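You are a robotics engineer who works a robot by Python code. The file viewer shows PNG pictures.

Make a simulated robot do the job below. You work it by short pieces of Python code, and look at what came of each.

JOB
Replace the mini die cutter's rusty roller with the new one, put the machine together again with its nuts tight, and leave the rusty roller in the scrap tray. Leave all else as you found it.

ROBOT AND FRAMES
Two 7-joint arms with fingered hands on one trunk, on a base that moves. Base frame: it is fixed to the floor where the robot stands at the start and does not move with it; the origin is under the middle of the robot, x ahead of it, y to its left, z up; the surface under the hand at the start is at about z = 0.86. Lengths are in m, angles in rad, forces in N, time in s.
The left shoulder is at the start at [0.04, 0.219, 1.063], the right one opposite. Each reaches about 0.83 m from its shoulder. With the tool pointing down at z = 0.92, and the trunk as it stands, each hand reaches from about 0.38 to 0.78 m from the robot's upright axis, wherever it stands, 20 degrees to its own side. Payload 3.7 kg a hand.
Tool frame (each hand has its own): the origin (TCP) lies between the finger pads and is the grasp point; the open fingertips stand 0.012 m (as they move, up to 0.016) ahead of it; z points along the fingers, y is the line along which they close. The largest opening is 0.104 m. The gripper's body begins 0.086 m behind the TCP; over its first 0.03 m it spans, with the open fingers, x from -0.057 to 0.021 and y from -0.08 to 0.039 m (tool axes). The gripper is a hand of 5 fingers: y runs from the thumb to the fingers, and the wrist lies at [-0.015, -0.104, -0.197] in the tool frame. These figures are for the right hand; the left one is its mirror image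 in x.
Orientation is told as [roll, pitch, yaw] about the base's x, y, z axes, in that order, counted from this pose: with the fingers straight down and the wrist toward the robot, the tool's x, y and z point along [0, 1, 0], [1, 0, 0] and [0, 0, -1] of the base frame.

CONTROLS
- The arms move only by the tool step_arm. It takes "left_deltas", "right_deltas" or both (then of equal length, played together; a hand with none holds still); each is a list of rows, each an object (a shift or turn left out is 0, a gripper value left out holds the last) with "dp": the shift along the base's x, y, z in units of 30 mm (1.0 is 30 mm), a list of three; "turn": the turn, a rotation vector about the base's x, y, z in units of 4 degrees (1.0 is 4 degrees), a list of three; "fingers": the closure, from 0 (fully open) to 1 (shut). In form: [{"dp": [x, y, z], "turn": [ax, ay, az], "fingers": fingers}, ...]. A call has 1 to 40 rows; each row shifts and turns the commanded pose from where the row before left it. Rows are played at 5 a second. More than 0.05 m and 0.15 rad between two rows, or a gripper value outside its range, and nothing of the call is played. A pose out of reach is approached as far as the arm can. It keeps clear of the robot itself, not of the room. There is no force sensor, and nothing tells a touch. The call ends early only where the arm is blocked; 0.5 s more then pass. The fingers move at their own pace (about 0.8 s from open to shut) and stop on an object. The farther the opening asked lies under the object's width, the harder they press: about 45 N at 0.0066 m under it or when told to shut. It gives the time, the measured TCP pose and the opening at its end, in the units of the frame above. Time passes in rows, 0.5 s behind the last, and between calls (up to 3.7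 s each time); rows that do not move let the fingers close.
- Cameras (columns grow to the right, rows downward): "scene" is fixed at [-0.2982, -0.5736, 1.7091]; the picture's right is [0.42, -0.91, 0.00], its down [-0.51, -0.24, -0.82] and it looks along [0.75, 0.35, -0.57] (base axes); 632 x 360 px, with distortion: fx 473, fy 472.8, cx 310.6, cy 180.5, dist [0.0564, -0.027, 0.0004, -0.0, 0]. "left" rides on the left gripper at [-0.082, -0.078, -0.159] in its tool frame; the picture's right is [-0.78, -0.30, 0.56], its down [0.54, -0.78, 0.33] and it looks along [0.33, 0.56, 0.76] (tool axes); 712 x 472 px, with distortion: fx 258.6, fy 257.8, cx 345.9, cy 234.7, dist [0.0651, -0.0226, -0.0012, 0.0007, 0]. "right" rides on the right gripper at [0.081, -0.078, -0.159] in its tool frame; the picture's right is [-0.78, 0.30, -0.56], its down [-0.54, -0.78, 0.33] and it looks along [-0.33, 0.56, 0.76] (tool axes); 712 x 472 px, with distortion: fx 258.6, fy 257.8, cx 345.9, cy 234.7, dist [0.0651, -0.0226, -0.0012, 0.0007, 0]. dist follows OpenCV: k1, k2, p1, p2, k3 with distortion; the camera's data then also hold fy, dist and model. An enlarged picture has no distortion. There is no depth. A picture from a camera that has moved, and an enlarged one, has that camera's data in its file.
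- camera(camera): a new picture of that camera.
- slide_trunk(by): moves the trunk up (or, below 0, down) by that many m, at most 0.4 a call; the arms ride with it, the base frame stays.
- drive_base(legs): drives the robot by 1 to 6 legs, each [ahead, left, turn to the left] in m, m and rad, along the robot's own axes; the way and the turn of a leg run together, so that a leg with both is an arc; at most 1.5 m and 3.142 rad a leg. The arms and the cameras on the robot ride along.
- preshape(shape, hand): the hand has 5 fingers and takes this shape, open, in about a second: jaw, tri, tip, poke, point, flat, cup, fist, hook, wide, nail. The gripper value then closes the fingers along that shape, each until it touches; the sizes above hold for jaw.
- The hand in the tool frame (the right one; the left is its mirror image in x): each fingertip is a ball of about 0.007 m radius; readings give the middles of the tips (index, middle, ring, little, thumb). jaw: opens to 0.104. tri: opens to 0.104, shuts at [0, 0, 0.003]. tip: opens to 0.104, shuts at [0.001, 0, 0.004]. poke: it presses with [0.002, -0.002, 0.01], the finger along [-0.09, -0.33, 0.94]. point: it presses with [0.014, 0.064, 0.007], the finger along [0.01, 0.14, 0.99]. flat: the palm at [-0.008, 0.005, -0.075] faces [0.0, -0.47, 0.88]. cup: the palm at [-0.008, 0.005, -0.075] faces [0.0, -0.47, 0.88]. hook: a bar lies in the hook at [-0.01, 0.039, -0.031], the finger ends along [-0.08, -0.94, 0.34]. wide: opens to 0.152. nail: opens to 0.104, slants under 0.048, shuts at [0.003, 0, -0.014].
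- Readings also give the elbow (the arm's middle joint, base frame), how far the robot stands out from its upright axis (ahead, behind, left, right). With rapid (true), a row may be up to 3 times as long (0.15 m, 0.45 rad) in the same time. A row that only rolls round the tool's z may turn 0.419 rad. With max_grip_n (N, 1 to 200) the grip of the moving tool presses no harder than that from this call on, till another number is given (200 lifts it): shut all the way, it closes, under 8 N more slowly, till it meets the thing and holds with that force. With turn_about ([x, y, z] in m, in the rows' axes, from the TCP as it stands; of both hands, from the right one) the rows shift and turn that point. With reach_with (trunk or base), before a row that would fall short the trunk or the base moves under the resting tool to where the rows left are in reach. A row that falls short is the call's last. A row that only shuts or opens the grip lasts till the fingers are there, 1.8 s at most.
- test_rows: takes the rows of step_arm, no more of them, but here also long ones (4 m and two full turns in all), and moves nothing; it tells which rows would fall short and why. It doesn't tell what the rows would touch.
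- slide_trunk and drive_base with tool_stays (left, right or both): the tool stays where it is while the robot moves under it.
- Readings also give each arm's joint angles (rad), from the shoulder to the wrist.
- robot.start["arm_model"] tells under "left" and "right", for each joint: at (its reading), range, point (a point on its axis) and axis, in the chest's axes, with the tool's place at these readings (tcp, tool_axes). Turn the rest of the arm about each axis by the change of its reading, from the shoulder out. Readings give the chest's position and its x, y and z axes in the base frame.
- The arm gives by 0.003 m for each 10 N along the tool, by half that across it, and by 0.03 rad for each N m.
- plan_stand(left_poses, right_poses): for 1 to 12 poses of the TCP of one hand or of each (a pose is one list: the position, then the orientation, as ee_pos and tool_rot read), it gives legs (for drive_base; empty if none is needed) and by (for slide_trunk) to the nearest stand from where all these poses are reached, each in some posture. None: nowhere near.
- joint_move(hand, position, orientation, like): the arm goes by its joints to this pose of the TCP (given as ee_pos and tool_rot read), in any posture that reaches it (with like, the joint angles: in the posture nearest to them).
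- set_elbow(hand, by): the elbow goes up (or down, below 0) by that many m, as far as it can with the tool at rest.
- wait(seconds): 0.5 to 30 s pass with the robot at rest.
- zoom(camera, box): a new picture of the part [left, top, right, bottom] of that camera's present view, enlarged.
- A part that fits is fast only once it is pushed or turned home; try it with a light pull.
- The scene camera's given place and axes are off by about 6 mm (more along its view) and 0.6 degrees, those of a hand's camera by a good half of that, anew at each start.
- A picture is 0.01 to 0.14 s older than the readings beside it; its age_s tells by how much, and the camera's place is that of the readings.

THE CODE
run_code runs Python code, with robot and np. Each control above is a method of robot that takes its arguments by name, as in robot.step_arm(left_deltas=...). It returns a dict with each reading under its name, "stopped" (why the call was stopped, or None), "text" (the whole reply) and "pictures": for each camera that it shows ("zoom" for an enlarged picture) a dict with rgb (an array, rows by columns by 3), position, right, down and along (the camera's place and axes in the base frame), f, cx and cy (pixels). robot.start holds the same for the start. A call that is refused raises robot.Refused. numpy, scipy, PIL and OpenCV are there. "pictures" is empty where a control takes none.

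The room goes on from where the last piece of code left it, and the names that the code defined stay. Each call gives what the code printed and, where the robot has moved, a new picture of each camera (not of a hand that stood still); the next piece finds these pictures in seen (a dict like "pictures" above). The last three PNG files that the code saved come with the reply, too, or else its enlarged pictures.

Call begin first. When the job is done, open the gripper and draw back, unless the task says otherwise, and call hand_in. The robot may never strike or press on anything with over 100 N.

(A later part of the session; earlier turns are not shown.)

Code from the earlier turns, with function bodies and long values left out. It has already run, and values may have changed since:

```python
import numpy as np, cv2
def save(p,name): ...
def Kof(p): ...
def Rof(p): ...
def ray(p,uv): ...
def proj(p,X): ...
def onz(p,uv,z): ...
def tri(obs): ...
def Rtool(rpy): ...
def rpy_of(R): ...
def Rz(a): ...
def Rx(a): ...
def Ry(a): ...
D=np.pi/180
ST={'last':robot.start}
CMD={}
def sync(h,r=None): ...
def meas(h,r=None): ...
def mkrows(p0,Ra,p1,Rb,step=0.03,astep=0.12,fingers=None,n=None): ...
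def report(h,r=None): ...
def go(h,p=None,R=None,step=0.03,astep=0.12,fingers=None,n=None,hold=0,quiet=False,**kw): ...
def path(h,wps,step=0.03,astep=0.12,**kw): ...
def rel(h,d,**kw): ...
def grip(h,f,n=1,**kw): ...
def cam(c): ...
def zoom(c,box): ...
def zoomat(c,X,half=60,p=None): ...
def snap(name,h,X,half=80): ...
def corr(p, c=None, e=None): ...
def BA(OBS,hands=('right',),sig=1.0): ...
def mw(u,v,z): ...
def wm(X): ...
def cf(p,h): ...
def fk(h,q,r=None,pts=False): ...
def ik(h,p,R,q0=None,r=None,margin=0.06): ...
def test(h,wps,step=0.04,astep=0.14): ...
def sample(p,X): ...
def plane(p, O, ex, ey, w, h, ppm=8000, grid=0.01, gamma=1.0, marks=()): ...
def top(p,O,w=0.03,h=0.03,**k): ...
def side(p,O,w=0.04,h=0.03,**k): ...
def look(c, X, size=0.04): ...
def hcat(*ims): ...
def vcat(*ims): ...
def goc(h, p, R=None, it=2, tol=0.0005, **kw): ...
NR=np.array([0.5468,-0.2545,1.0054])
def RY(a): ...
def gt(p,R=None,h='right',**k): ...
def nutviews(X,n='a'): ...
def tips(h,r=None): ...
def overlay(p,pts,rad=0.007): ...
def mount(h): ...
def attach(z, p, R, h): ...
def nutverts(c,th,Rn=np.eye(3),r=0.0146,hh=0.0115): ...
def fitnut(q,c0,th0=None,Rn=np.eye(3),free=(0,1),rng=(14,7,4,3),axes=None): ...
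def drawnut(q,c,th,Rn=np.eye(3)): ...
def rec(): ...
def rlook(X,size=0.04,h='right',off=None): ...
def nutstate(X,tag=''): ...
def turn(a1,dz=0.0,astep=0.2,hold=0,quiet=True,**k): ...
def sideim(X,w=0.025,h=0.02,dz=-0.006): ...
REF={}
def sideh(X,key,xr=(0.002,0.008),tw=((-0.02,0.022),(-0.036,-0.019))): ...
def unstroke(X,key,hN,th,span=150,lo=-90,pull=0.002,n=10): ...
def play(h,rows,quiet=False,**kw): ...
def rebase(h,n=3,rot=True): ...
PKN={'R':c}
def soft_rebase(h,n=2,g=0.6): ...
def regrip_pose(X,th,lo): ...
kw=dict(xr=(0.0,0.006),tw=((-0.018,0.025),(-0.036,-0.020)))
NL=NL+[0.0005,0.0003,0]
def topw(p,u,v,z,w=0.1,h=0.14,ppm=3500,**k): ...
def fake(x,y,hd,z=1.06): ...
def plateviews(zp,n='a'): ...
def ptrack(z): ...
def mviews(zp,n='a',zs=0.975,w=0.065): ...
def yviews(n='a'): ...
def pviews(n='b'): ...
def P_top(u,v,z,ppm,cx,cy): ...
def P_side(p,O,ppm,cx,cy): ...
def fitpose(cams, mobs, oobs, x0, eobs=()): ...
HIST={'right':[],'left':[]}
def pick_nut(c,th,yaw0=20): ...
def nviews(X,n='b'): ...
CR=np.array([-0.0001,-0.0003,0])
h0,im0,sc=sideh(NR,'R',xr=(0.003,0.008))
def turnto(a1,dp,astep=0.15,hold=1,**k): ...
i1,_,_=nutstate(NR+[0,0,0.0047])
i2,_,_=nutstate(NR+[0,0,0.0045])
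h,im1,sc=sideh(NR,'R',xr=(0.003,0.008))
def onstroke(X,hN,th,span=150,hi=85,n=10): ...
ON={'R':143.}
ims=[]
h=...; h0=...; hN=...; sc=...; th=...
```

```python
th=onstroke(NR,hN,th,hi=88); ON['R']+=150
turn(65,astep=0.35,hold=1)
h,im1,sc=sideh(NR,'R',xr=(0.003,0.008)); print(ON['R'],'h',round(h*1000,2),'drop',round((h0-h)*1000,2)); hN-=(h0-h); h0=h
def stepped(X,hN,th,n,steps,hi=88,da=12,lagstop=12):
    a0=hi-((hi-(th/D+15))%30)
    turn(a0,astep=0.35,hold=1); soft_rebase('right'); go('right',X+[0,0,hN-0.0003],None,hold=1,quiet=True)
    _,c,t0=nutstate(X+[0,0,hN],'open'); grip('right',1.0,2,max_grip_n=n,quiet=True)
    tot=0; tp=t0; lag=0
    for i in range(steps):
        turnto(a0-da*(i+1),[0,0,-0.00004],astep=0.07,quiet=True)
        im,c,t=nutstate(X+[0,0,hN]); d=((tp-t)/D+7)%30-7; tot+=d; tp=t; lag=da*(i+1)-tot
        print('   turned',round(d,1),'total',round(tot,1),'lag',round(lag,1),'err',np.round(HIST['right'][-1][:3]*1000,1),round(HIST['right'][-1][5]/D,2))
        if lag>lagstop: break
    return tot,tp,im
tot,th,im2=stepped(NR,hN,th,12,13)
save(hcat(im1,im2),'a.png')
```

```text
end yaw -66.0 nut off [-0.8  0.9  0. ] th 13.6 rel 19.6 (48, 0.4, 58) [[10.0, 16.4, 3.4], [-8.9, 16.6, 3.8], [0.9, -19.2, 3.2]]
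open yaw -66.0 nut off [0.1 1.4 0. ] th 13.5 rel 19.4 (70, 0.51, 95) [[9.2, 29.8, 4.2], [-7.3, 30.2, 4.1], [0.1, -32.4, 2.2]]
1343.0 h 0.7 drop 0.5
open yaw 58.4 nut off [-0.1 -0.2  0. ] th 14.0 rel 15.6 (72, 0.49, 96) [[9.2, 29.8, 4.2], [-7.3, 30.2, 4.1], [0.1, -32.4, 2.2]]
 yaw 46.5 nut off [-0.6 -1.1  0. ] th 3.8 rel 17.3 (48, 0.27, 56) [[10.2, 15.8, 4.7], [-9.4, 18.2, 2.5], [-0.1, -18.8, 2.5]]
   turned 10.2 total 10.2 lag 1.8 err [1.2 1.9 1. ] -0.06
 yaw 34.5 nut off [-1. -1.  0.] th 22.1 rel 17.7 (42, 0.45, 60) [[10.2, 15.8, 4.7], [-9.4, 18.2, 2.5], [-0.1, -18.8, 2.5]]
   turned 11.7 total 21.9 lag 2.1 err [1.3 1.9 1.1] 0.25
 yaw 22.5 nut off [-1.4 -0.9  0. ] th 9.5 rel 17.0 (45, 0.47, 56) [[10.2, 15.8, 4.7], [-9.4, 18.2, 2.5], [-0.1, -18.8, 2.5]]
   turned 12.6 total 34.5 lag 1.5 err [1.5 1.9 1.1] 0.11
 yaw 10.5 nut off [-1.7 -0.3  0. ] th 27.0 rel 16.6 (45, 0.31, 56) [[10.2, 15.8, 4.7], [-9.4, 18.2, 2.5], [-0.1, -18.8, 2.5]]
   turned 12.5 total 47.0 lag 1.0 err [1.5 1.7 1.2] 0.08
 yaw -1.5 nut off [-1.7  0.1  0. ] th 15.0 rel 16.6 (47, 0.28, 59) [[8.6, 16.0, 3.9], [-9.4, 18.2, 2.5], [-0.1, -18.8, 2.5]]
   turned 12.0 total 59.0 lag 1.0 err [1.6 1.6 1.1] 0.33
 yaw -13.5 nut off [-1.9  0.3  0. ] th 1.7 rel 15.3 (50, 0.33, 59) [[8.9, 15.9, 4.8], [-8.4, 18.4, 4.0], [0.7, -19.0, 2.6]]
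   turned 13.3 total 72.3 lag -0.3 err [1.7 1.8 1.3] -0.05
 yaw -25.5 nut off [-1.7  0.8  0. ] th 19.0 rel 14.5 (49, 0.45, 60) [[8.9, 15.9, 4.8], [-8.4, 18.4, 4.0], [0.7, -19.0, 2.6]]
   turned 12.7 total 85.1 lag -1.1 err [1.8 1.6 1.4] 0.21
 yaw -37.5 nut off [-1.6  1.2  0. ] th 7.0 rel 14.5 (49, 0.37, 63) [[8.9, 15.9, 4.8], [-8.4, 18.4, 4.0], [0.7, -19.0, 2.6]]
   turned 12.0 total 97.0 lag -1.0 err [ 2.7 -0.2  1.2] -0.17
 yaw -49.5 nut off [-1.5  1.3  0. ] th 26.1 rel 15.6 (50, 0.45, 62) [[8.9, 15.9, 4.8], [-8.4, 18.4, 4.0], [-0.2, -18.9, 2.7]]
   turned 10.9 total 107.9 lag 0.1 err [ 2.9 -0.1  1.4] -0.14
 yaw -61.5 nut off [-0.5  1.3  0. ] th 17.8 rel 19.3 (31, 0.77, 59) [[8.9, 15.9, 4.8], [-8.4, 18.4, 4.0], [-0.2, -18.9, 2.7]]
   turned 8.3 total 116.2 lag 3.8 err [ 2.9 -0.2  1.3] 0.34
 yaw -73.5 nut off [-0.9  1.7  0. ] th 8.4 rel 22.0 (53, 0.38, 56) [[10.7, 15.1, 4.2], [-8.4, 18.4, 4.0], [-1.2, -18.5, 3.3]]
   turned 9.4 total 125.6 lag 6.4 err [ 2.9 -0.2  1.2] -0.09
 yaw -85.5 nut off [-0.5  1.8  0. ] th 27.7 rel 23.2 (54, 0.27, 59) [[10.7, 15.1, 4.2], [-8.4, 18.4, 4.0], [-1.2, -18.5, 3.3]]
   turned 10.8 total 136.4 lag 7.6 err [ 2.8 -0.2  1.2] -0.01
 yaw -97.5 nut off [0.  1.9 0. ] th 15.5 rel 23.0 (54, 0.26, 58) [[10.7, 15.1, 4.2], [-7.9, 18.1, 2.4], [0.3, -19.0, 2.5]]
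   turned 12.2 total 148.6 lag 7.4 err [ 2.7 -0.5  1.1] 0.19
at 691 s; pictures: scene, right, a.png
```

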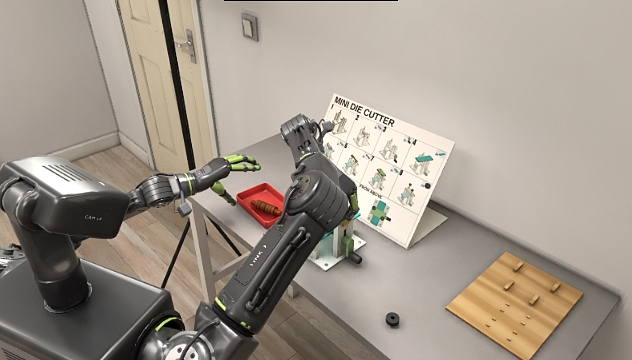

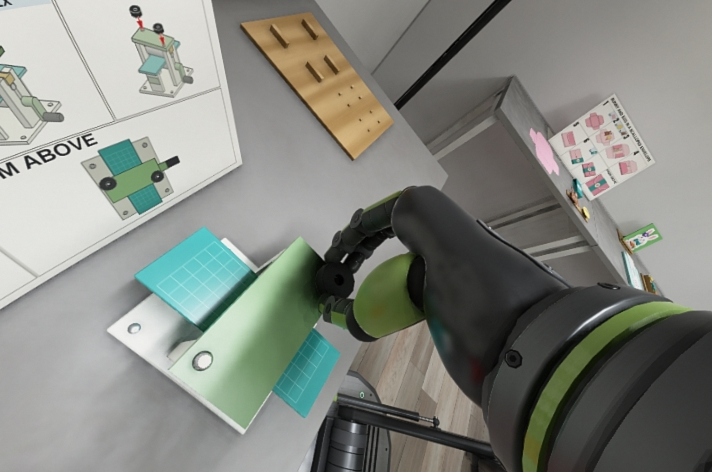

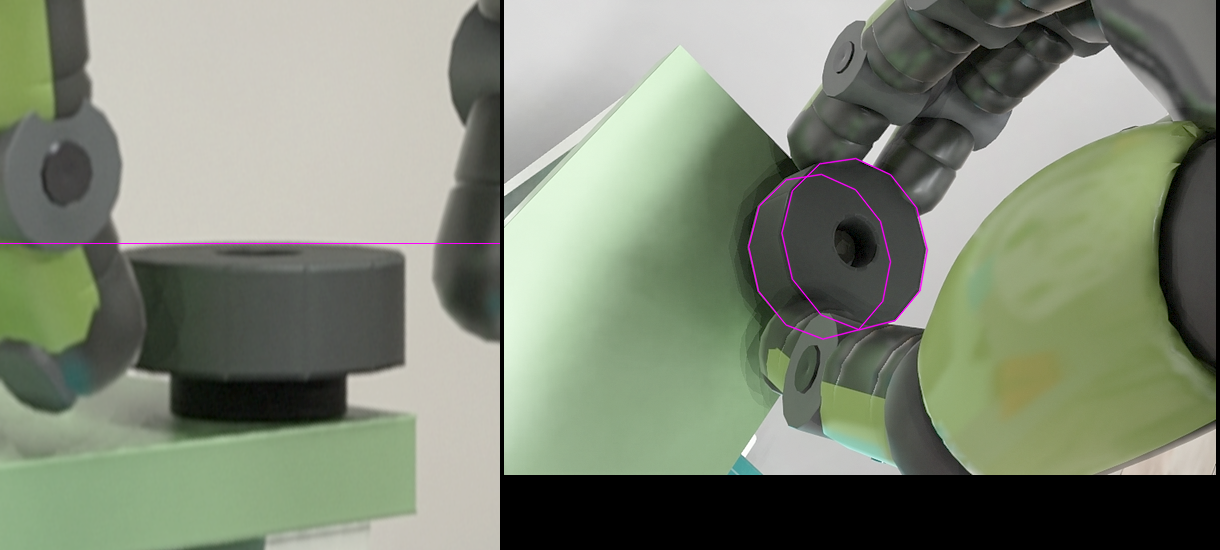

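```python
ON['R']+=tot
grip('right',0.55,1,quiet=True); _,c,th=nutstate(NR,'open')
turn(65,astep=0.35,hold=1)
h,im1,sc=sideh(NR,'R',xr=(0.003,0.008)); print(ON['R'],'h',round(h*1000,2),'drop',round((h0-h)*1000,2)); h0=h
tot,th,im2=stepped(NR,0.0,th,12,8,hi=40,da=8,lagstop=14); ON['R']+=tot
save(hcat(im1,im2),'a.png')
```

```text
open yaw -97.5 nut off [1.2 1.2 0. ] th 17.5 rel 25.1 (72, 0.51, 93) [[9.6, 30.6, 4.3], [-9.2, 31.0, 4.2], [-0.6, -31.9, 2.3]]
1491.5818197147669 h 0.5 drop 0.2
open yaw 32.4 nut off [-0.3 -0.1  0. ] th 12.1 rel 9.7 (57, 0.7, 94) [[9.6, 30.6, 4.3], [-9.2, 31.0, 4.2], [-0.6, -31.9, 2.3]]
 yaw 24.5 nut off [-0.5 -0.9  0. ] th 15.4 rel 20.9 (51, 0.41, 65) [[8.7, 17.4, 4.3], [-7.6, 16.7, 3.7], [-2.8, -19.6, 3.4]]
   turned -3.3 total -3.3 lag 11.3 err [ 1.6  0.6 -0.5] 0.46
 yaw 16.5 nut off [-0.4 -0.5  0. ] th 14.7 rel 28.2 (50, 0.39, 66) [[8.7, 17.4, 4.3], [-9.6, 16.7, 4.1], [-3.4, -18.4, 3.1]]
   turned 0.6 total -2.6 lag 18.6 err [ 1.5  0.3 -0.4] 0.27
at 700 s; pictures: scene, right, a.png
```

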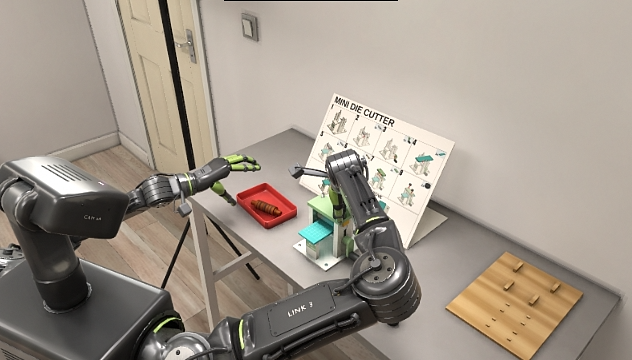

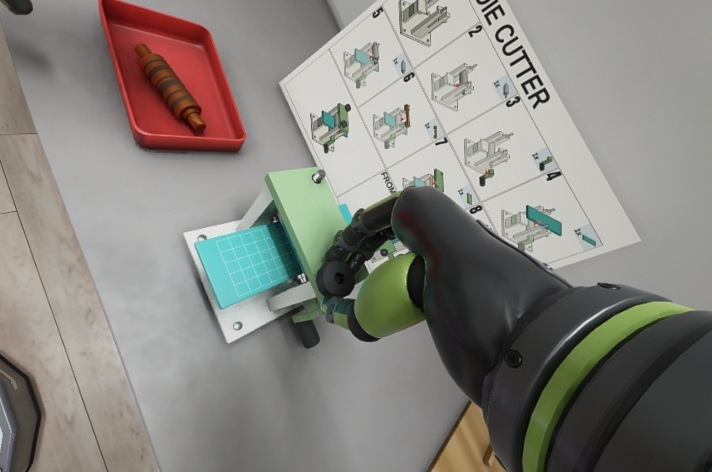

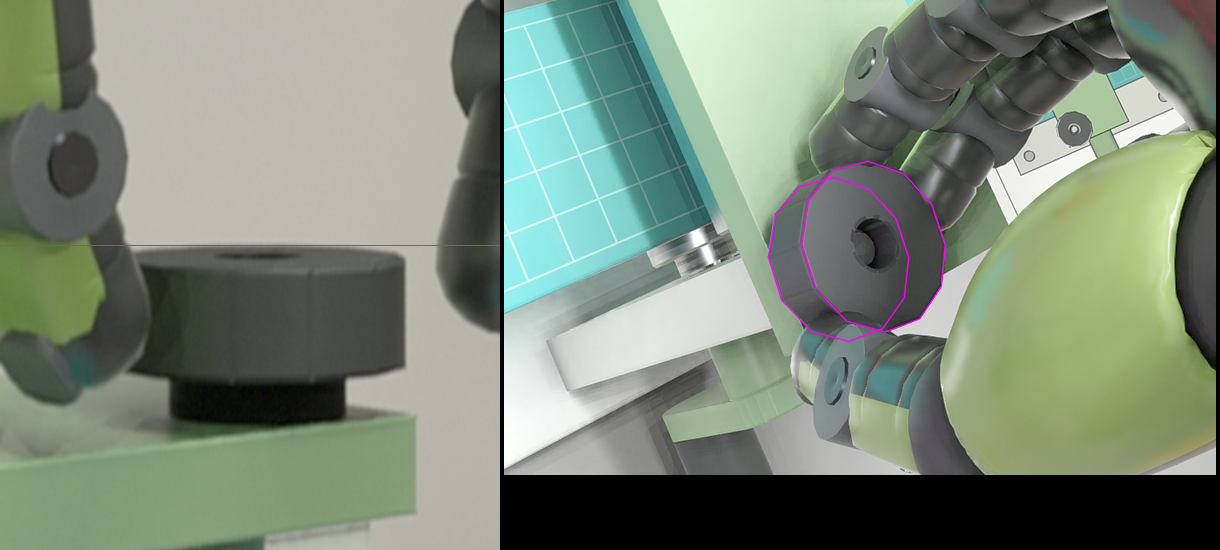

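```python
grip('right',0.55,2,quiet=True); _,c,thR=nutstate(NR,'open')
rel('right',[0,0,0.04],step=0.01)
N2=PKN['L']
path('right',[(N2+[0,0,0.17],RY(17)),(N2+[0,0,0.08],RY(17))],step=0.025)
go('right',N2+[0,0,0.06],hold=1); go('right',N2+[0,0,0.04],hold=1); rebase('right',3)
go('right',N2+[0,0,0.02],RY(17),hold=1)
i1,c,th=nutstate(N2)
i2,_,_=pick_nut(c,th)
assert ST['last']['right_gripper_width']>0.017
rel('right',[0,0,0.15],step=0.025)
go('right',NL+[0,0,0.05],RY(60),step=0.02,astep=0.1,hold=1)
rel('right',[0,0,-0.008],step=0.004,hold=1); rel('right',[0,0,-0.007],step=0.004,hold=1); rebase('right',3)
go('right',NL+[0,0,0.020],RY(60),step=0.003,hold=2)
q,b,c=nviews(NL,'c')
```

```text
open yaw 16.5 nut off [-0.9 -0.1  0. ] th 16.4 rel 29.9 (60, 0.67, 101) [[8.8, 28.6, 4.5], [-9.2, 31.8, 4.3], [1.2, -30.0, 3.0]]
right t 702.6 p [ 0.5477 -0.2533  1.0431] rpy [-0.2 -0.1 16.4] err mm [ 0.9  1.2 -1.9] deg [-0.19 -0.17 -0.07] w 0.0472  
right t 705.9 p [ 0.409  -0.4409  0.956 ] rpy [-0.2  0.2 17. ] err mm [ 0.9 -0.2 -0.5] deg [-0.27  0.1  -0.04] w 0.0472  
right t 706.6 p [ 0.4097 -0.4411  0.9358] rpy [-0.2  0.2 17. ] err mm [ 1.6 -0.4 -0.7] deg [-0.27  0.1   0.02] w 0.0472  
right t 707.3 p [ 0.4084 -0.4411  0.9167] rpy [-0.2  0.3 16.9] err mm [ 0.3 -0.4  0.2] deg [-0.25  0.22 -0.1 ] w 0.0472  
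rebase [ 1.  -0.3 -0.3] [-0.26  0.14 -0.04] sd [0.5 0.1 0.4]
right t 708.1 p [ 0.4062 -0.4399  0.8956] rpy [ 0.1 -0.2 17.1] err mm [-1.9  0.8 -0.9] deg [ 0.11 -0.15  0.07] w 0.0472  
 yaw 17.0 nut off [ 0.3 -1.6  0. ] th 1.4 rel 14.4 (66, 0.5, 86) [[8.8, 28.6, 4.5], [-9.2, 31.8, 4.3], [1.2, -30.0, 3.0]]
right t 709.2 p [ 0.4075 -0.4424  0.881 ] rpy [ 0.1 -0.2 16.4] err mm [-1.7 -0.3 -1.5] deg [ 0.1  -0.15 -0.03] w 0.0472  
right t 710.4 p [ 0.4075 -0.441   0.8775] rpy [ 0.1 -0.2 16.4] err mm [-1.7  1.1  1.3] deg [ 0.1  -0.15 -0.03] w 0.0472  
open yaw 16.4 nut off [0.1 0.7 0. ] th 2.0 rel 15.5 (66, 0.46, 91) [[8.8, 28.6, 4.5], [-9.2, 31.8, 4.3], [1.2, -30.0, 3.0]]
right t 712.1 p [ 0.4075 -0.4411  0.8775] rpy [ 0.1 -0.2 16.4] err mm [-1.7  1.   1.3] deg [ 0.1  -0.15 -0.03] w 0.022  
shut yaw 16.4 nut off [-1.8 -1.   0. ] th 2.0 rel 15.6 (39, 0.46, 59) [[9.2, 15.3, 4.2], [-8.4, 16.1, 3.8], [0.5, -21.4, 3.0]]
right t 714.5 p [ 0.4088 -0.4419  0.9112] rpy [ 0.1 -0.2 16.4] err mm [-0.4  0.2  0. ] deg [ 0.16 -0.13 -0.03] w 0.021  
lifted yaw 16.4 nut off [-2.7 -1.3  0. ] th 3.3 rel 16.8 (53, 0.31, 67) [[9.2, 15.3, 4.2], [-8.4, 15.9, 4.1], [0.5, -21.4, 3.0]]
right t 716.0 p [ 0.4084 -0.441   1.0612] rpy [ 0.1 -0.2 16.4] err mm [-0.8  1.1  0. ] deg [ 0.16 -0.13 -0.03] w 0.021  
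right t 720.1 p [ 0.6118 -0.1828  1.0564] rpy [ 0.  -0.1 59.9] err mm [-1.1  1.2  1. ] deg [ 0.05 -0.03 -0.07] w 0.021  
right t 720.7 p [ 0.6126 -0.184   1.0479] rpy [ 0.  -0.1 59.9] err mm [-0.3 -0.   0.5] deg [ 0.05 -0.03 -0.07] w 0.0208  
right t 721.6 p [ 0.6131 -0.1815  1.0415] rpy [-0.1 -0.1 59.9] err mm [0.2 2.5 1.1] deg [-0.01 -0.13 -0.07] w 0.0193  
rebase [-0.4  1.2  0.9] [ 0.03 -0.06 -0.07] sd [0.5 1.  0.3]
right t 723.3 p [ 0.6134 -0.1838  1.026 ] rpy [-0.2 -0.1 59.9] err mm [0.5 0.2 0.6] deg [ 0.01 -0.21 -0.13] w 0.0199  
nut-X [-0.52 -2.62 20.  ] nut-tcp [-0.52 -2.62  0.  ] 17.2 (50, 0.48, 67)
at 723 s; pictures: scene, right, c.png
```

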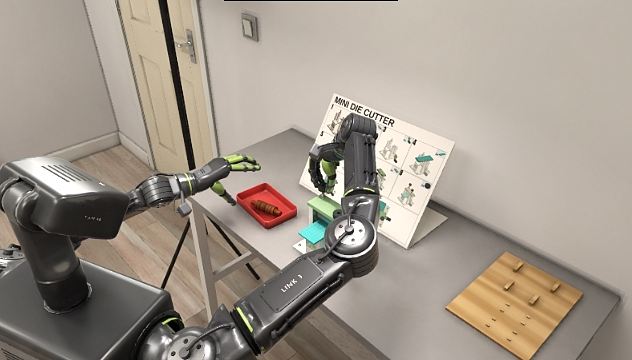

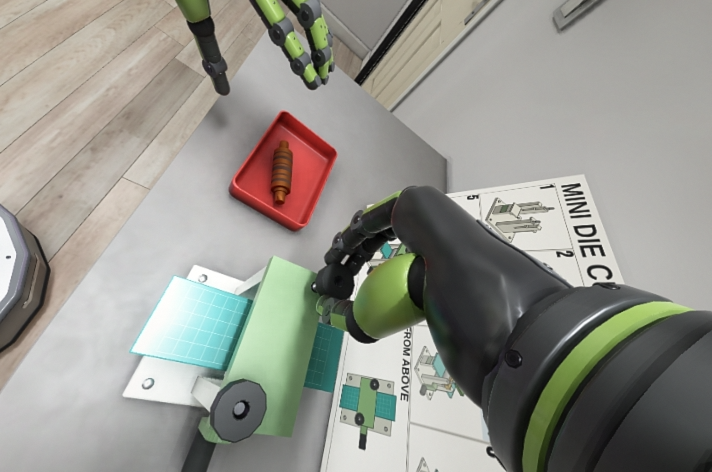

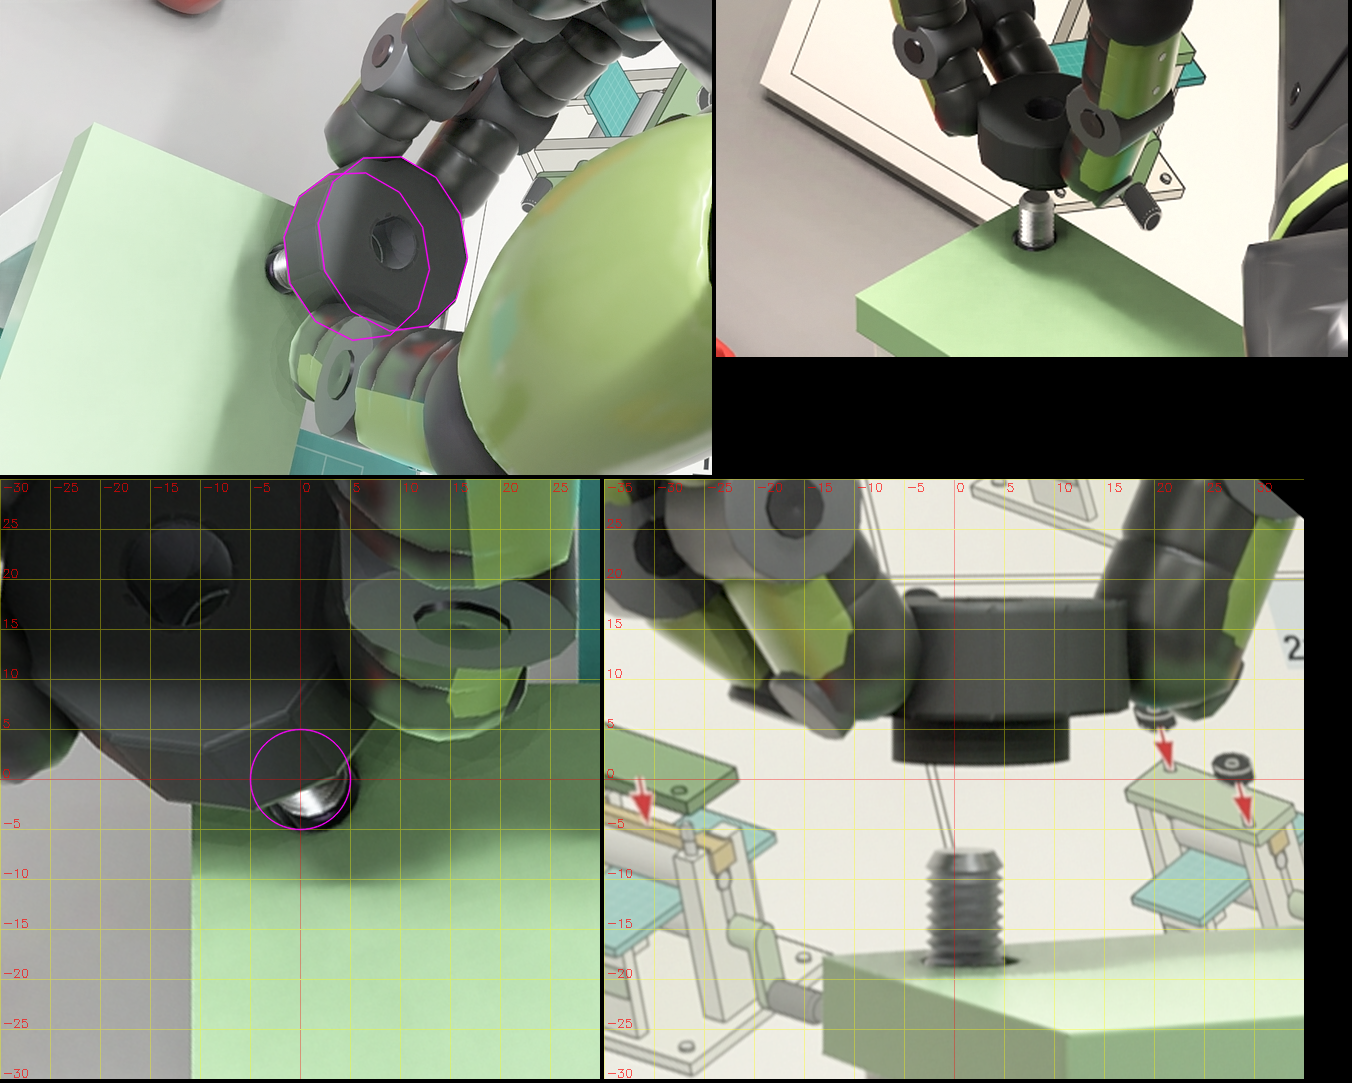

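```python
CL=np.array([0.0008,0.0014,0])
go('right',NL+CL+[0,0,0.0128],RY(60),step=0.002,hold=2)
q,b,c=nviews(NL,'a')
```

```text
right t 724.6 p [ 0.6132 -0.1823  1.0193] rpy [-0.1  0.1 60. ] err mm [-0.5  0.3  1.1] deg [-0.08 -0.02 -0.01] w 0.02  
nut-X [ 0.09 -1.27 12.8 ] nut-tcp [-0.71 -2.67  0.  ] 14.7 (49, 0.54, 67)
at 725 s; pictures: scene, right, a.png
```

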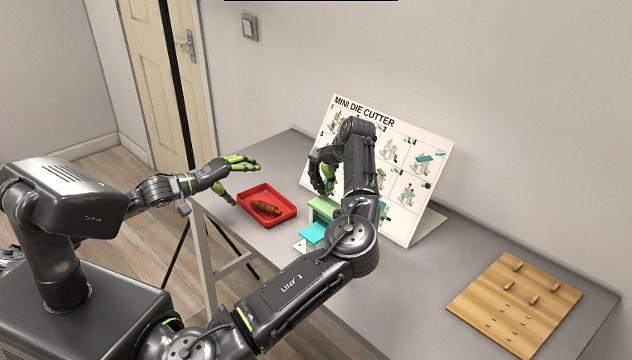

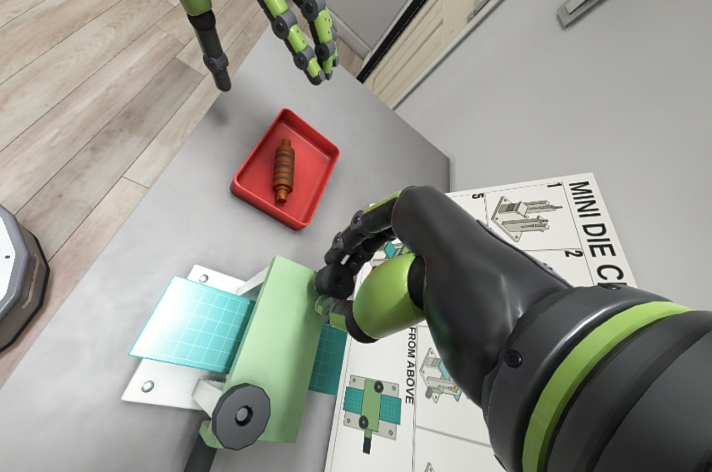

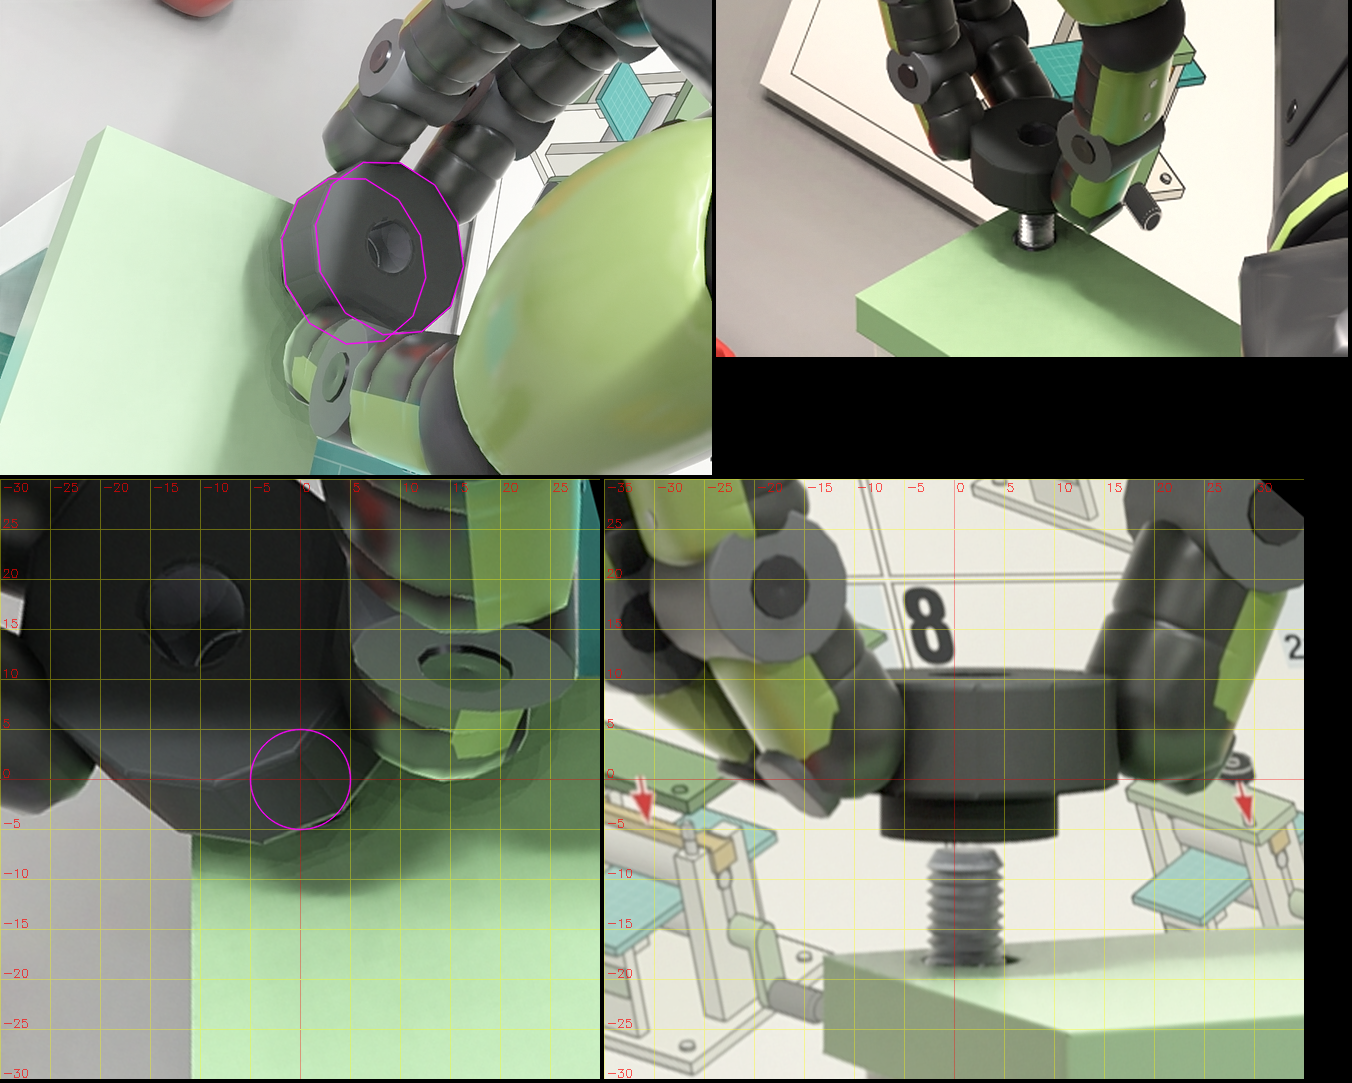

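```python
go('right',NL+CL+[0.0002,0,0.0042],RY(60),step=0.0008,hold=1)
REF.pop('L',None); h0,im0,sc=sideh(NL,'L',**kw); print(h0,HIST['right'][-1][:3]*1000)
off=np.array([0.0003,-0.0018,0]); ax=CMD['right'][0]+off
wps=[(ax-Rz(-t*D)@off+[0,0,-0.0004-0.0006*t/150],RY(60-t)) for t in range(6,151,6)]
path('right',wps,step=0.01,astep=0.11); go('right',None,None); i1,_,_=nutstate(NL+[0,0,0.0045])
grip('right',0.55,2); i3,c,th=nutstate(NL+[0,0,0.0045],'open')
go('right',NL+[0,0,0.004],hold=1); turn(58,astep=0.3,hold=1)
h,im1,sc=sideh(NL,'L',**kw); print(h,sc)
save(vcat(hcat(i1,i3),hcat(im0,im1)),'a.png')
```

```text
right t 727.3 p [ 0.6136 -0.1822  1.0108] rpy [ 0.  -0.2 59.9] err mm [-0.3  0.4  1.2] deg [ 0.15 -0.09 -0.13] w 0.0212  
0.0037 [-0.3  0.4  1.2]
right t 732.7 p [ 0.6147 -0.1855  1.011 ] rpy [ -0.1  -0.1 -90.2] err mm [-0.7  0.3  2.4] deg [-0.06  0.11 -0.24] w 0.021  
right t 732.9 p [ 0.6147 -0.1855  1.011 ] rpy [ -0.1  -0.1 -90.1] err mm [-0.7  0.3  2.4] deg [-0.06  0.06 -0.07] w 0.021  
 yaw -90.0 nut off [1.  1.4 0. ] th 15.4 rel 15.4 (53, 0.44, 66) [[9.2, 13.8, 4.1], [-8.3, 16.9, 4.6], [0.2, -20.7, 2.4]]
right t 735.1 p [ 0.6151 -0.1853  1.0074] rpy [ -0.1  -0.1 -90. ] err mm [-0.3  0.5 -1.2] deg [-0.06  0.06 -0.01] w 0.0468  
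open yaw -90.0 nut off [0.3 1.  0. ] th 16.1 rel 16.1 (67, 0.41, 90) [[9.2, 30.6, 4.8], [-7.9, 30.5, 4.2], [0.4, -31.5, 3.6]]
right t 735.6 p [ 0.6118 -0.1841  1.0094] rpy [ -0.1  -0.1 -90. ] err mm [-1.1 -0.1  0. ] deg [-0.11  0.06 -0.01] w 0.0468  
0.0033 1.0
at 738 s; pictures: scene, right, a.png
```

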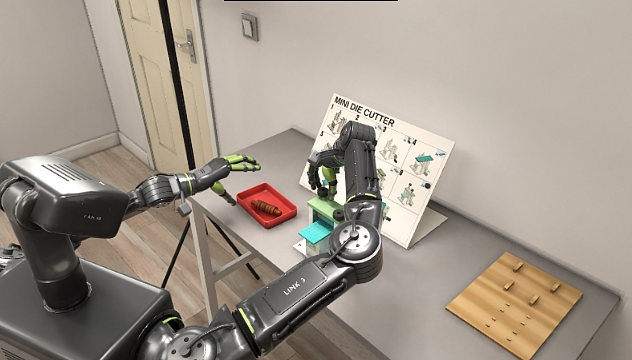

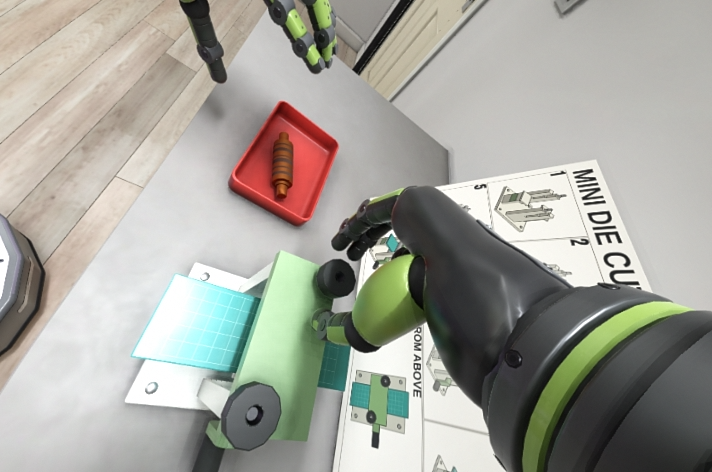

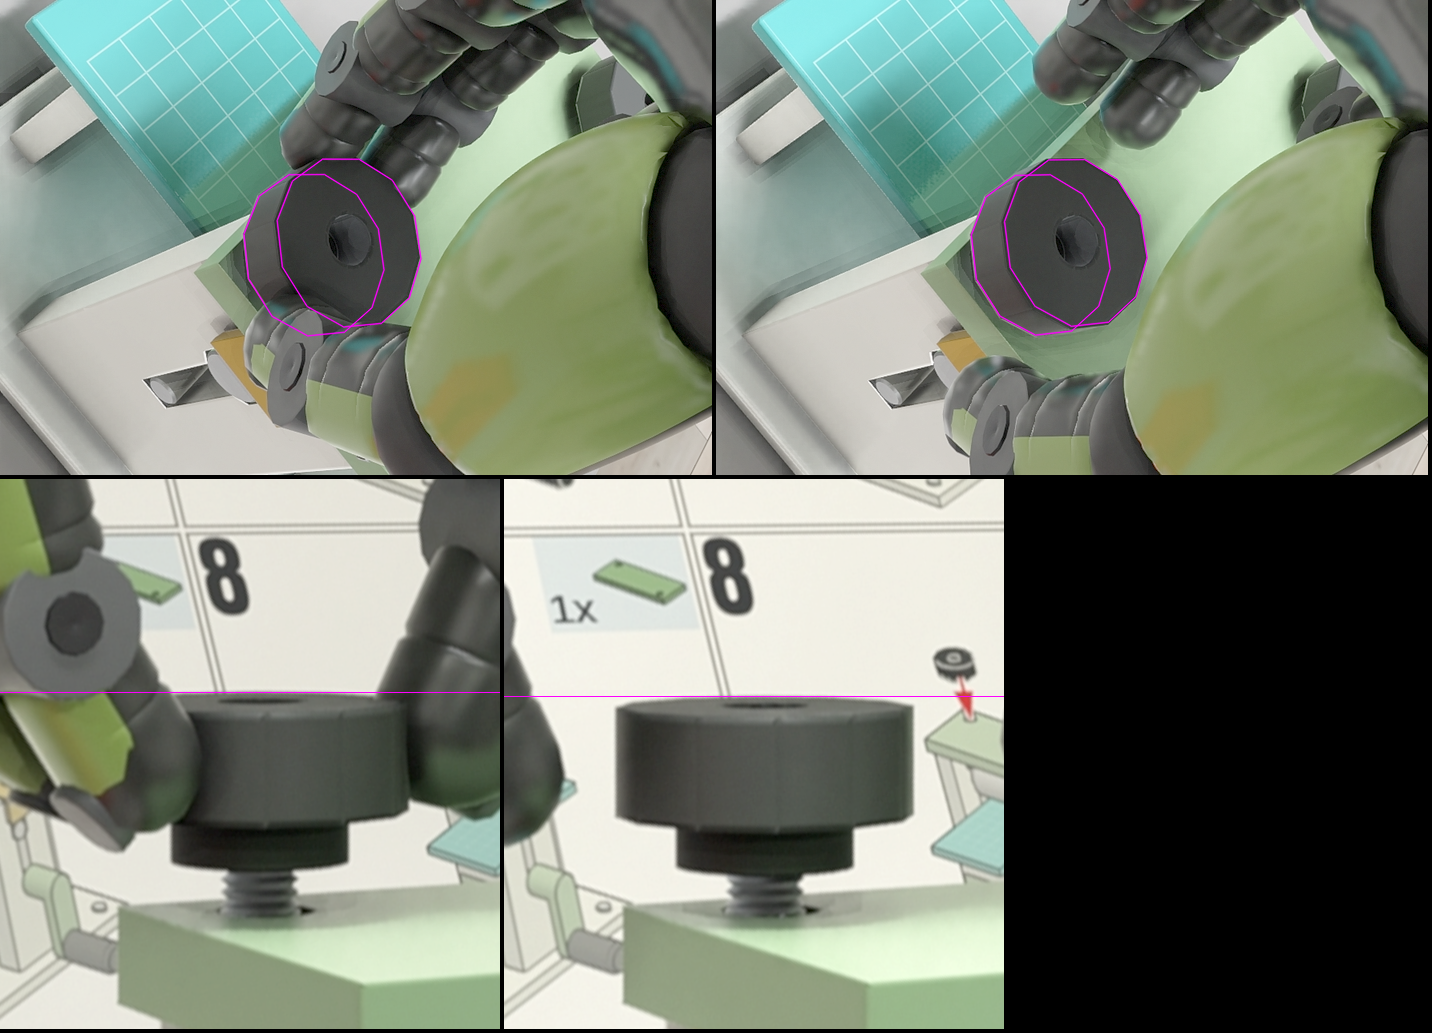

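```python
ON['L']=148.; ims=[]; h0=h; hN=0.0044
for k in range(8):
    th=onstroke(NL,hN,th,hi=84); ON['L']+=150
    turn(58,astep=0.35,hold=1)
    h,im,sc=sideh(NL,'L',**kw); ims.append(im); print(ON['L'],'h',round(h*1000,2),'drop',round((h0-h)*1000,2),sc,np.round(HIST['right'][-1][:3]*1000,1))
    hN-=(h0-h)
    if h0-h<0.00025: h0=h; print('stalled'); break
    h0=h
save(hcat(ims[0],ims[len(ims)//2],ims[-1]),'d.png'); print(hN)
```

```text
end yaw -88.9 nut off [-0.9  0.9  0. ] th 20.2 rel 19.1 (54, 0.46, 68) [[8.4, 17.2, 4.2], [-8.5, 17.3, 2.8], [0.3, -20.0, 3.1]]
open yaw -88.9 nut off [-0.5  0.7  0. ] th 20.6 rel 19.5 (70, 0.33, 88) [[9.2, 30.9, 4.5], [-8.5, 29.8, 4.8], [0.7, -30.1, 2.5]]
298.0 h 2.8 drop 0.5 1.0 [-0.7 -0.8  1.8]
end yaw -84.4 nut off [-0.2  0.6  0. ] th 24.4 rel 18.8 (53, 0.38, 69) [[9.2, 18.3, 3.7], [-8.8, 17.5, 3.9], [-0.2, -19.1, 3.6]]
open yaw -84.4 nut off [0.1 0.8 0. ] th 24.0 rel 18.4 (72, 0.36, 89) [[7.6, 29.7, 4.6], [-8.7, 30.3, 3.7], [-0.6, -31.6, 2.7]]
448.0 h 2.3 drop 0.5 1.0 [0.8 0.5 0.5]
end yaw -81.0 nut off [-0.8  0.8  0. ] th 22.4 rel 13.4 (59, 0.37, 67) [[8.8, 16.0, 3.5], [-9.3, 18.1, 2.9], [0.9, -18.5, 3.6]]
open yaw -81.0 nut off [0.3 2.4 0. ] th 22.8 rel 13.7 (71, 0.29, 90) [[8.9, 32.0, 4.3], [-7.8, 30.7, 3.6], [0.7, -31.0, 3.5]]
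598.0 h 1.8 drop 0.5 1.0 [ 0.2 -1.5  0.3]
end yaw -82.2 nut off [-0.8  0.6  0. ] th 27.2 rel 19.4 (49, 0.47, 63) [[8.5, 16.3, 3.0], [-8.8, 17.9, 4.8], [0.6, -18.9, 2.6]]
open yaw -82.2 nut off [0.9 1.3 0. ] th 26.8 rel 19.0 (69, 0.37, 89) [[8.2, 31.1, 3.5], [-9.0, 30.2, 4.1], [-0.5, -31.8, 2.9]]
748.0 h 1.3 drop 0.5 1.0 [-0.5  0.2  1. ]
end yaw -78.2 nut off [-0.2  0.9  0. ] th 0.1 rel 18.4 (56, 0.3, 66) [[8.2, 16.9, 5.0], [-8.8, 17.0, 3.7], [0.6, -20.2, 3.2]]
open yaw -78.2 nut off [0.3 1.9 0. ] th 0.1 rel 18.4 (72, 0.31, 88) [[8.2, 30.9, 4.2], [-10.2, 31.1, 3.0], [-0.4, -32.7, 3.1]]
898.0 h 0.8 drop 0.5 0.99 [-0.6 -0.7  1.6]
end yaw -74.9 nut off [-0.3  1.   0. ] th 1.7 rel 16.6 (55, 0.34, 66) [[8.7, 16.9, 4.1], [-9.3, 17.3, 4.4], [-0.3, -19.1, 3.0]]
open yaw -74.9 nut off [-0.1  0.9  0. ] th 2.5 rel 17.4 (67, 0.3, 87) [[8.9, 31.8, 3.9], [-8.9, 30.6, 3.5], [0.4, -32.5, 3.2]]
1048.0 h 0.3 drop 0.5 0.99 [ 0.4 -0.5  0.7]
end yaw -72.5 nut off [-0.9  0.8  0. ] th 7.4 rel 19.8 (56, 0.34, 72) [[10.2, 16.1, 4.1], [-9.1, 16.8, 4.3], [-0.3, -20.7, 2.6]]
open yaw -72.5 nut off [-0.5  1.   0. ] th 7.0 rel 19.5 (71, 0.38, 95) [[9.3, 31.4, 3.9], [-8.1, 29.8, 4.3], [0.4, -31.9, 2.6]]
1198.0 h -0.2 drop 0.5 0.99 [ 1.6  0.4 -0.1]
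end yaw -68.0 nut off [-0.1  1.   0. ] th 11.2 rel 19.2 (56, 0.44, 72) [[8.6, 17.9, 4.3], [-7.9, 16.6, 4.8], [-0.2, -20.3, 2.9]]
open yaw -68.0 nut off [1.2 2.1 0. ] th 11.1 rel 19.0 (68, 0.45, 92) [[9.4, 31.0, 4.3], [-7.6, 31.0, 3.8], [-0.2, -30.7, 2.9]]
1348.0 h -0.7 drop 0.5 0.99 [-1.5  0.2  1.8]
0.0004000000000000002
at 828 s; pictures: scene, right, d.png
```

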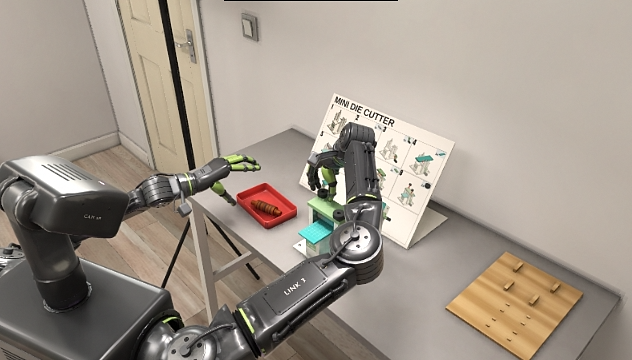

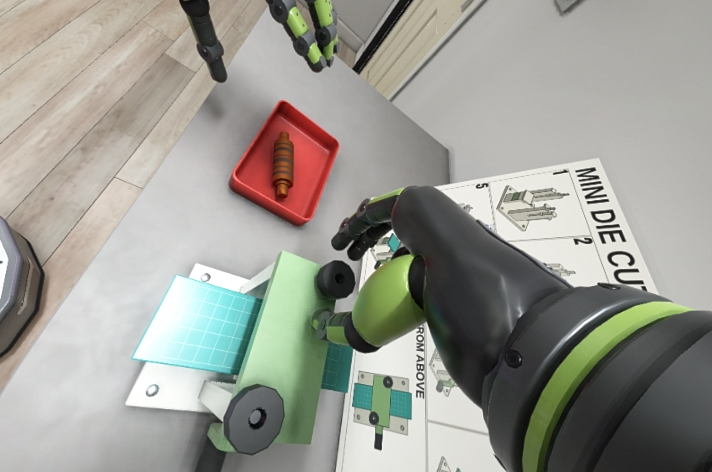

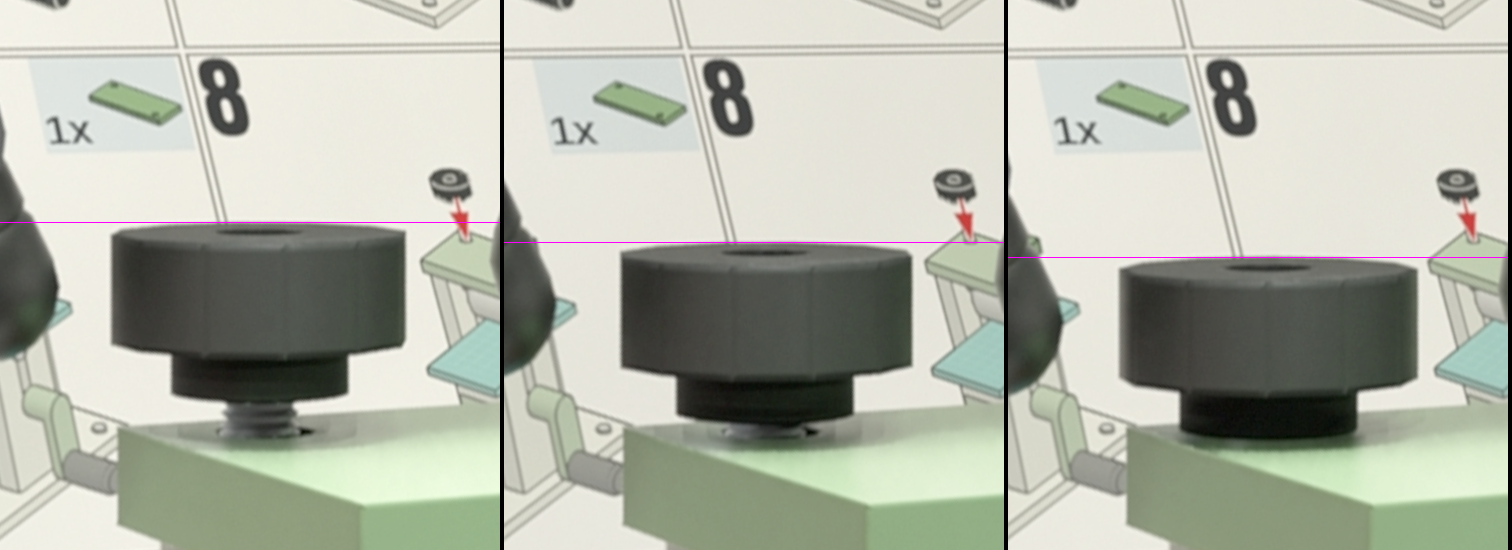

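```python
tot,th,im2=stepped(NL,0.0003,th,12,13,hi=86,da=12,lagstop=14); ON['L']+=tot; print(ON)
grip('right',0.55,1,quiet=True); _,c,th=nutstate(NL,'open')
turn(58,astep=0.35,hold=1)
h,im,sc=sideh(NL,'L',**kw); print('h',h*1000,'drop',(h0-h)*1000); h0=h
save(hcat(im,im2),'a.png')
```

```text
open yaw 56.1 nut off [ 0.2 -0.8  0. ] th 12.0 rel 16.0 (69, 0.51, 98) [[9.4, 31.0, 4.3], [-7.6, 31.0, 3.8], [-0.2, -30.7, 2.9]]
 yaw 44.1 nut off [ 1.1 -1.3  0. ] th 4.9 rel 20.8 (46, 0.48, 69) [[9.0, 15.8, 4.5], [-8.7, 18.2, 3.2], [-1.2, -18.8, 2.6]]
   turned 7.1 total 7.1 lag 4.9 err [-0.9  1.  -1.1] 0.22
 yaw 32.1 nut off [ 0.9 -1.5  0. ] th 23.9 rel 21.8 (47, 0.62, 68) [[9.0, 15.8, 4.5], [-8.7, 18.2, 3.2], [-1.2, -18.8, 2.6]]
   turned 11.0 total 18.2 lag 5.8 err [-0.9  1.2 -1.1] -0.04
 yaw 20.1 nut off [ 0.2 -1.5  0. ] th 12.1 rel 22.0 (47, 0.48, 69) [[9.0, 15.8, 4.5], [-8.7, 18.2, 3.2], [-0.1, -19.0, 3.1]]
   turned 11.8 total 29.9 lag 6.1 err [-0.6  1.3 -1. ] 0.27
 yaw 8.1 nut off [ 0.  -1.3  0. ] th 29.7 rel 21.6 (47, 0.67, 70) [[9.0, 15.8, 4.5], [-8.7, 18.2, 3.2], [-0.1, -19.0, 3.1]]
   turned 12.4 total 42.3 lag 5.7 err [-0.5  1.2 -0.9] -0.28
 yaw -3.9 nut off [-0.4 -1.   0. ] th 17.0 rel 20.9 (46, 0.54, 70) [[9.0, 15.8, 4.5], [-8.7, 18.2, 3.2], [1.5, -19.4, 2.8]]
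   turned 12.7 total 55.0 lag 5.0 err [0.1 0.8 1.3] -0.02
 yaw -15.9 nut off [-0.8 -1.1  0. ] th 2.6 rel 18.6 (44, 0.6, 68) [[9.0, 15.8, 4.5], [-8.9, 18.0, 4.0], [-0.1, -18.8, 2.9]]
   turned 14.4 total 69.4 lag 2.6 err [0.3 1.  1.3] 0.23
 yaw -27.9 nut off [-0.9 -0.6  0. ] th 20.7 rel 18.6 (42, 0.73, 70) [[9.0, 15.8, 4.5], [-8.9, 18.0, 4.0], [-0.1, -18.8, 2.9]]
   turned 11.9 total 81.3 lag 2.7 err [0.4 1.  1.5] 0.2
 yaw -39.9 nut off [-1.1 -0.4  0. ] th 8.4 rel 18.4 (46, 0.54, 70) [[9.0, 15.8, 4.5], [-8.9, 18.0, 4.0], [1.6, -19.2, 2.3]]
   turned 12.3 total 93.6 lag 2.4 err [0.6 1.  1.4] -0.17
 yaw -51.9 nut off [-1.2 -0.1  0. ] th 27.4 rel 19.4 (52, 0.51, 71) [[9.0, 15.8, 4.5], [-8.9, 18.0, 4.0], [1.6, -19.2, 2.3]]
   turned 11.0 total 104.6 lag 3.4 err [ 1.2  1.6 -0.2] -0.15
 yaw -63.9 nut off [-1.3  0.1  0. ] th 15.7 rel 19.6 (48, 0.51, 72) [[9.0, 15.8, 4.5], [-8.9, 18.0, 4.0], [-0.6, -18.9, 3.3]]
   turned 11.7 total 116.3 lag 3.7 err [ 1.5  1.6 -0.2] 0.16
 yaw -75.9 nut off [-1.1  0.3  0. ] th 5.4 rel 21.3 (52, 0.47, 67) [[9.0, 15.8, 4.5], [-8.9, 18.0, 4.0], [-0.6, -18.9, 3.3]]
   turned 10.3 total 126.7 lag 5.3 err [ 1.5  1.5 -0.4] -0.1
 yaw -87.9 nut off [-1.4  0.7  0. ] th 26.1 rel 24.1 (47, 0.52, 66) [[9.0, 15.8, 4.5], [-8.9, 18.0, 4.0], [-1.0, -19.3, 2.2]]
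   turned 9.2 total 135.9 lag 8.1 err [2.1 0.7 0.7] -0.02
 yaw -99.9 nut off [-1.8  0.8  0. ] th 19.6 rel 29.6 (49, 0.42, 70) [[10.3, 15.2, 3.9], [-8.5, 19.1, 4.0], [-1.0, -19.3, 2.2]]
   turned 6.5 total 142.4 lag 13.6 err [2.5 0.8 1. ] 0.12
{'R': np.float64(1488.9540923961235), 'L': np.float64(1490.3926115364316)}
open yaw -99.9 nut off [-0.4  0.2  0. ] th 19.8 rel 29.7 (64, 0.51, 89) [[9.6, 29.5, 3.7], [-9.5, 30.7, 4.1], [-0.1, -31.3, 3.4]]
h -1.0 drop 0.30000000000000004
at 849 s; pictures: scene, a.png
```

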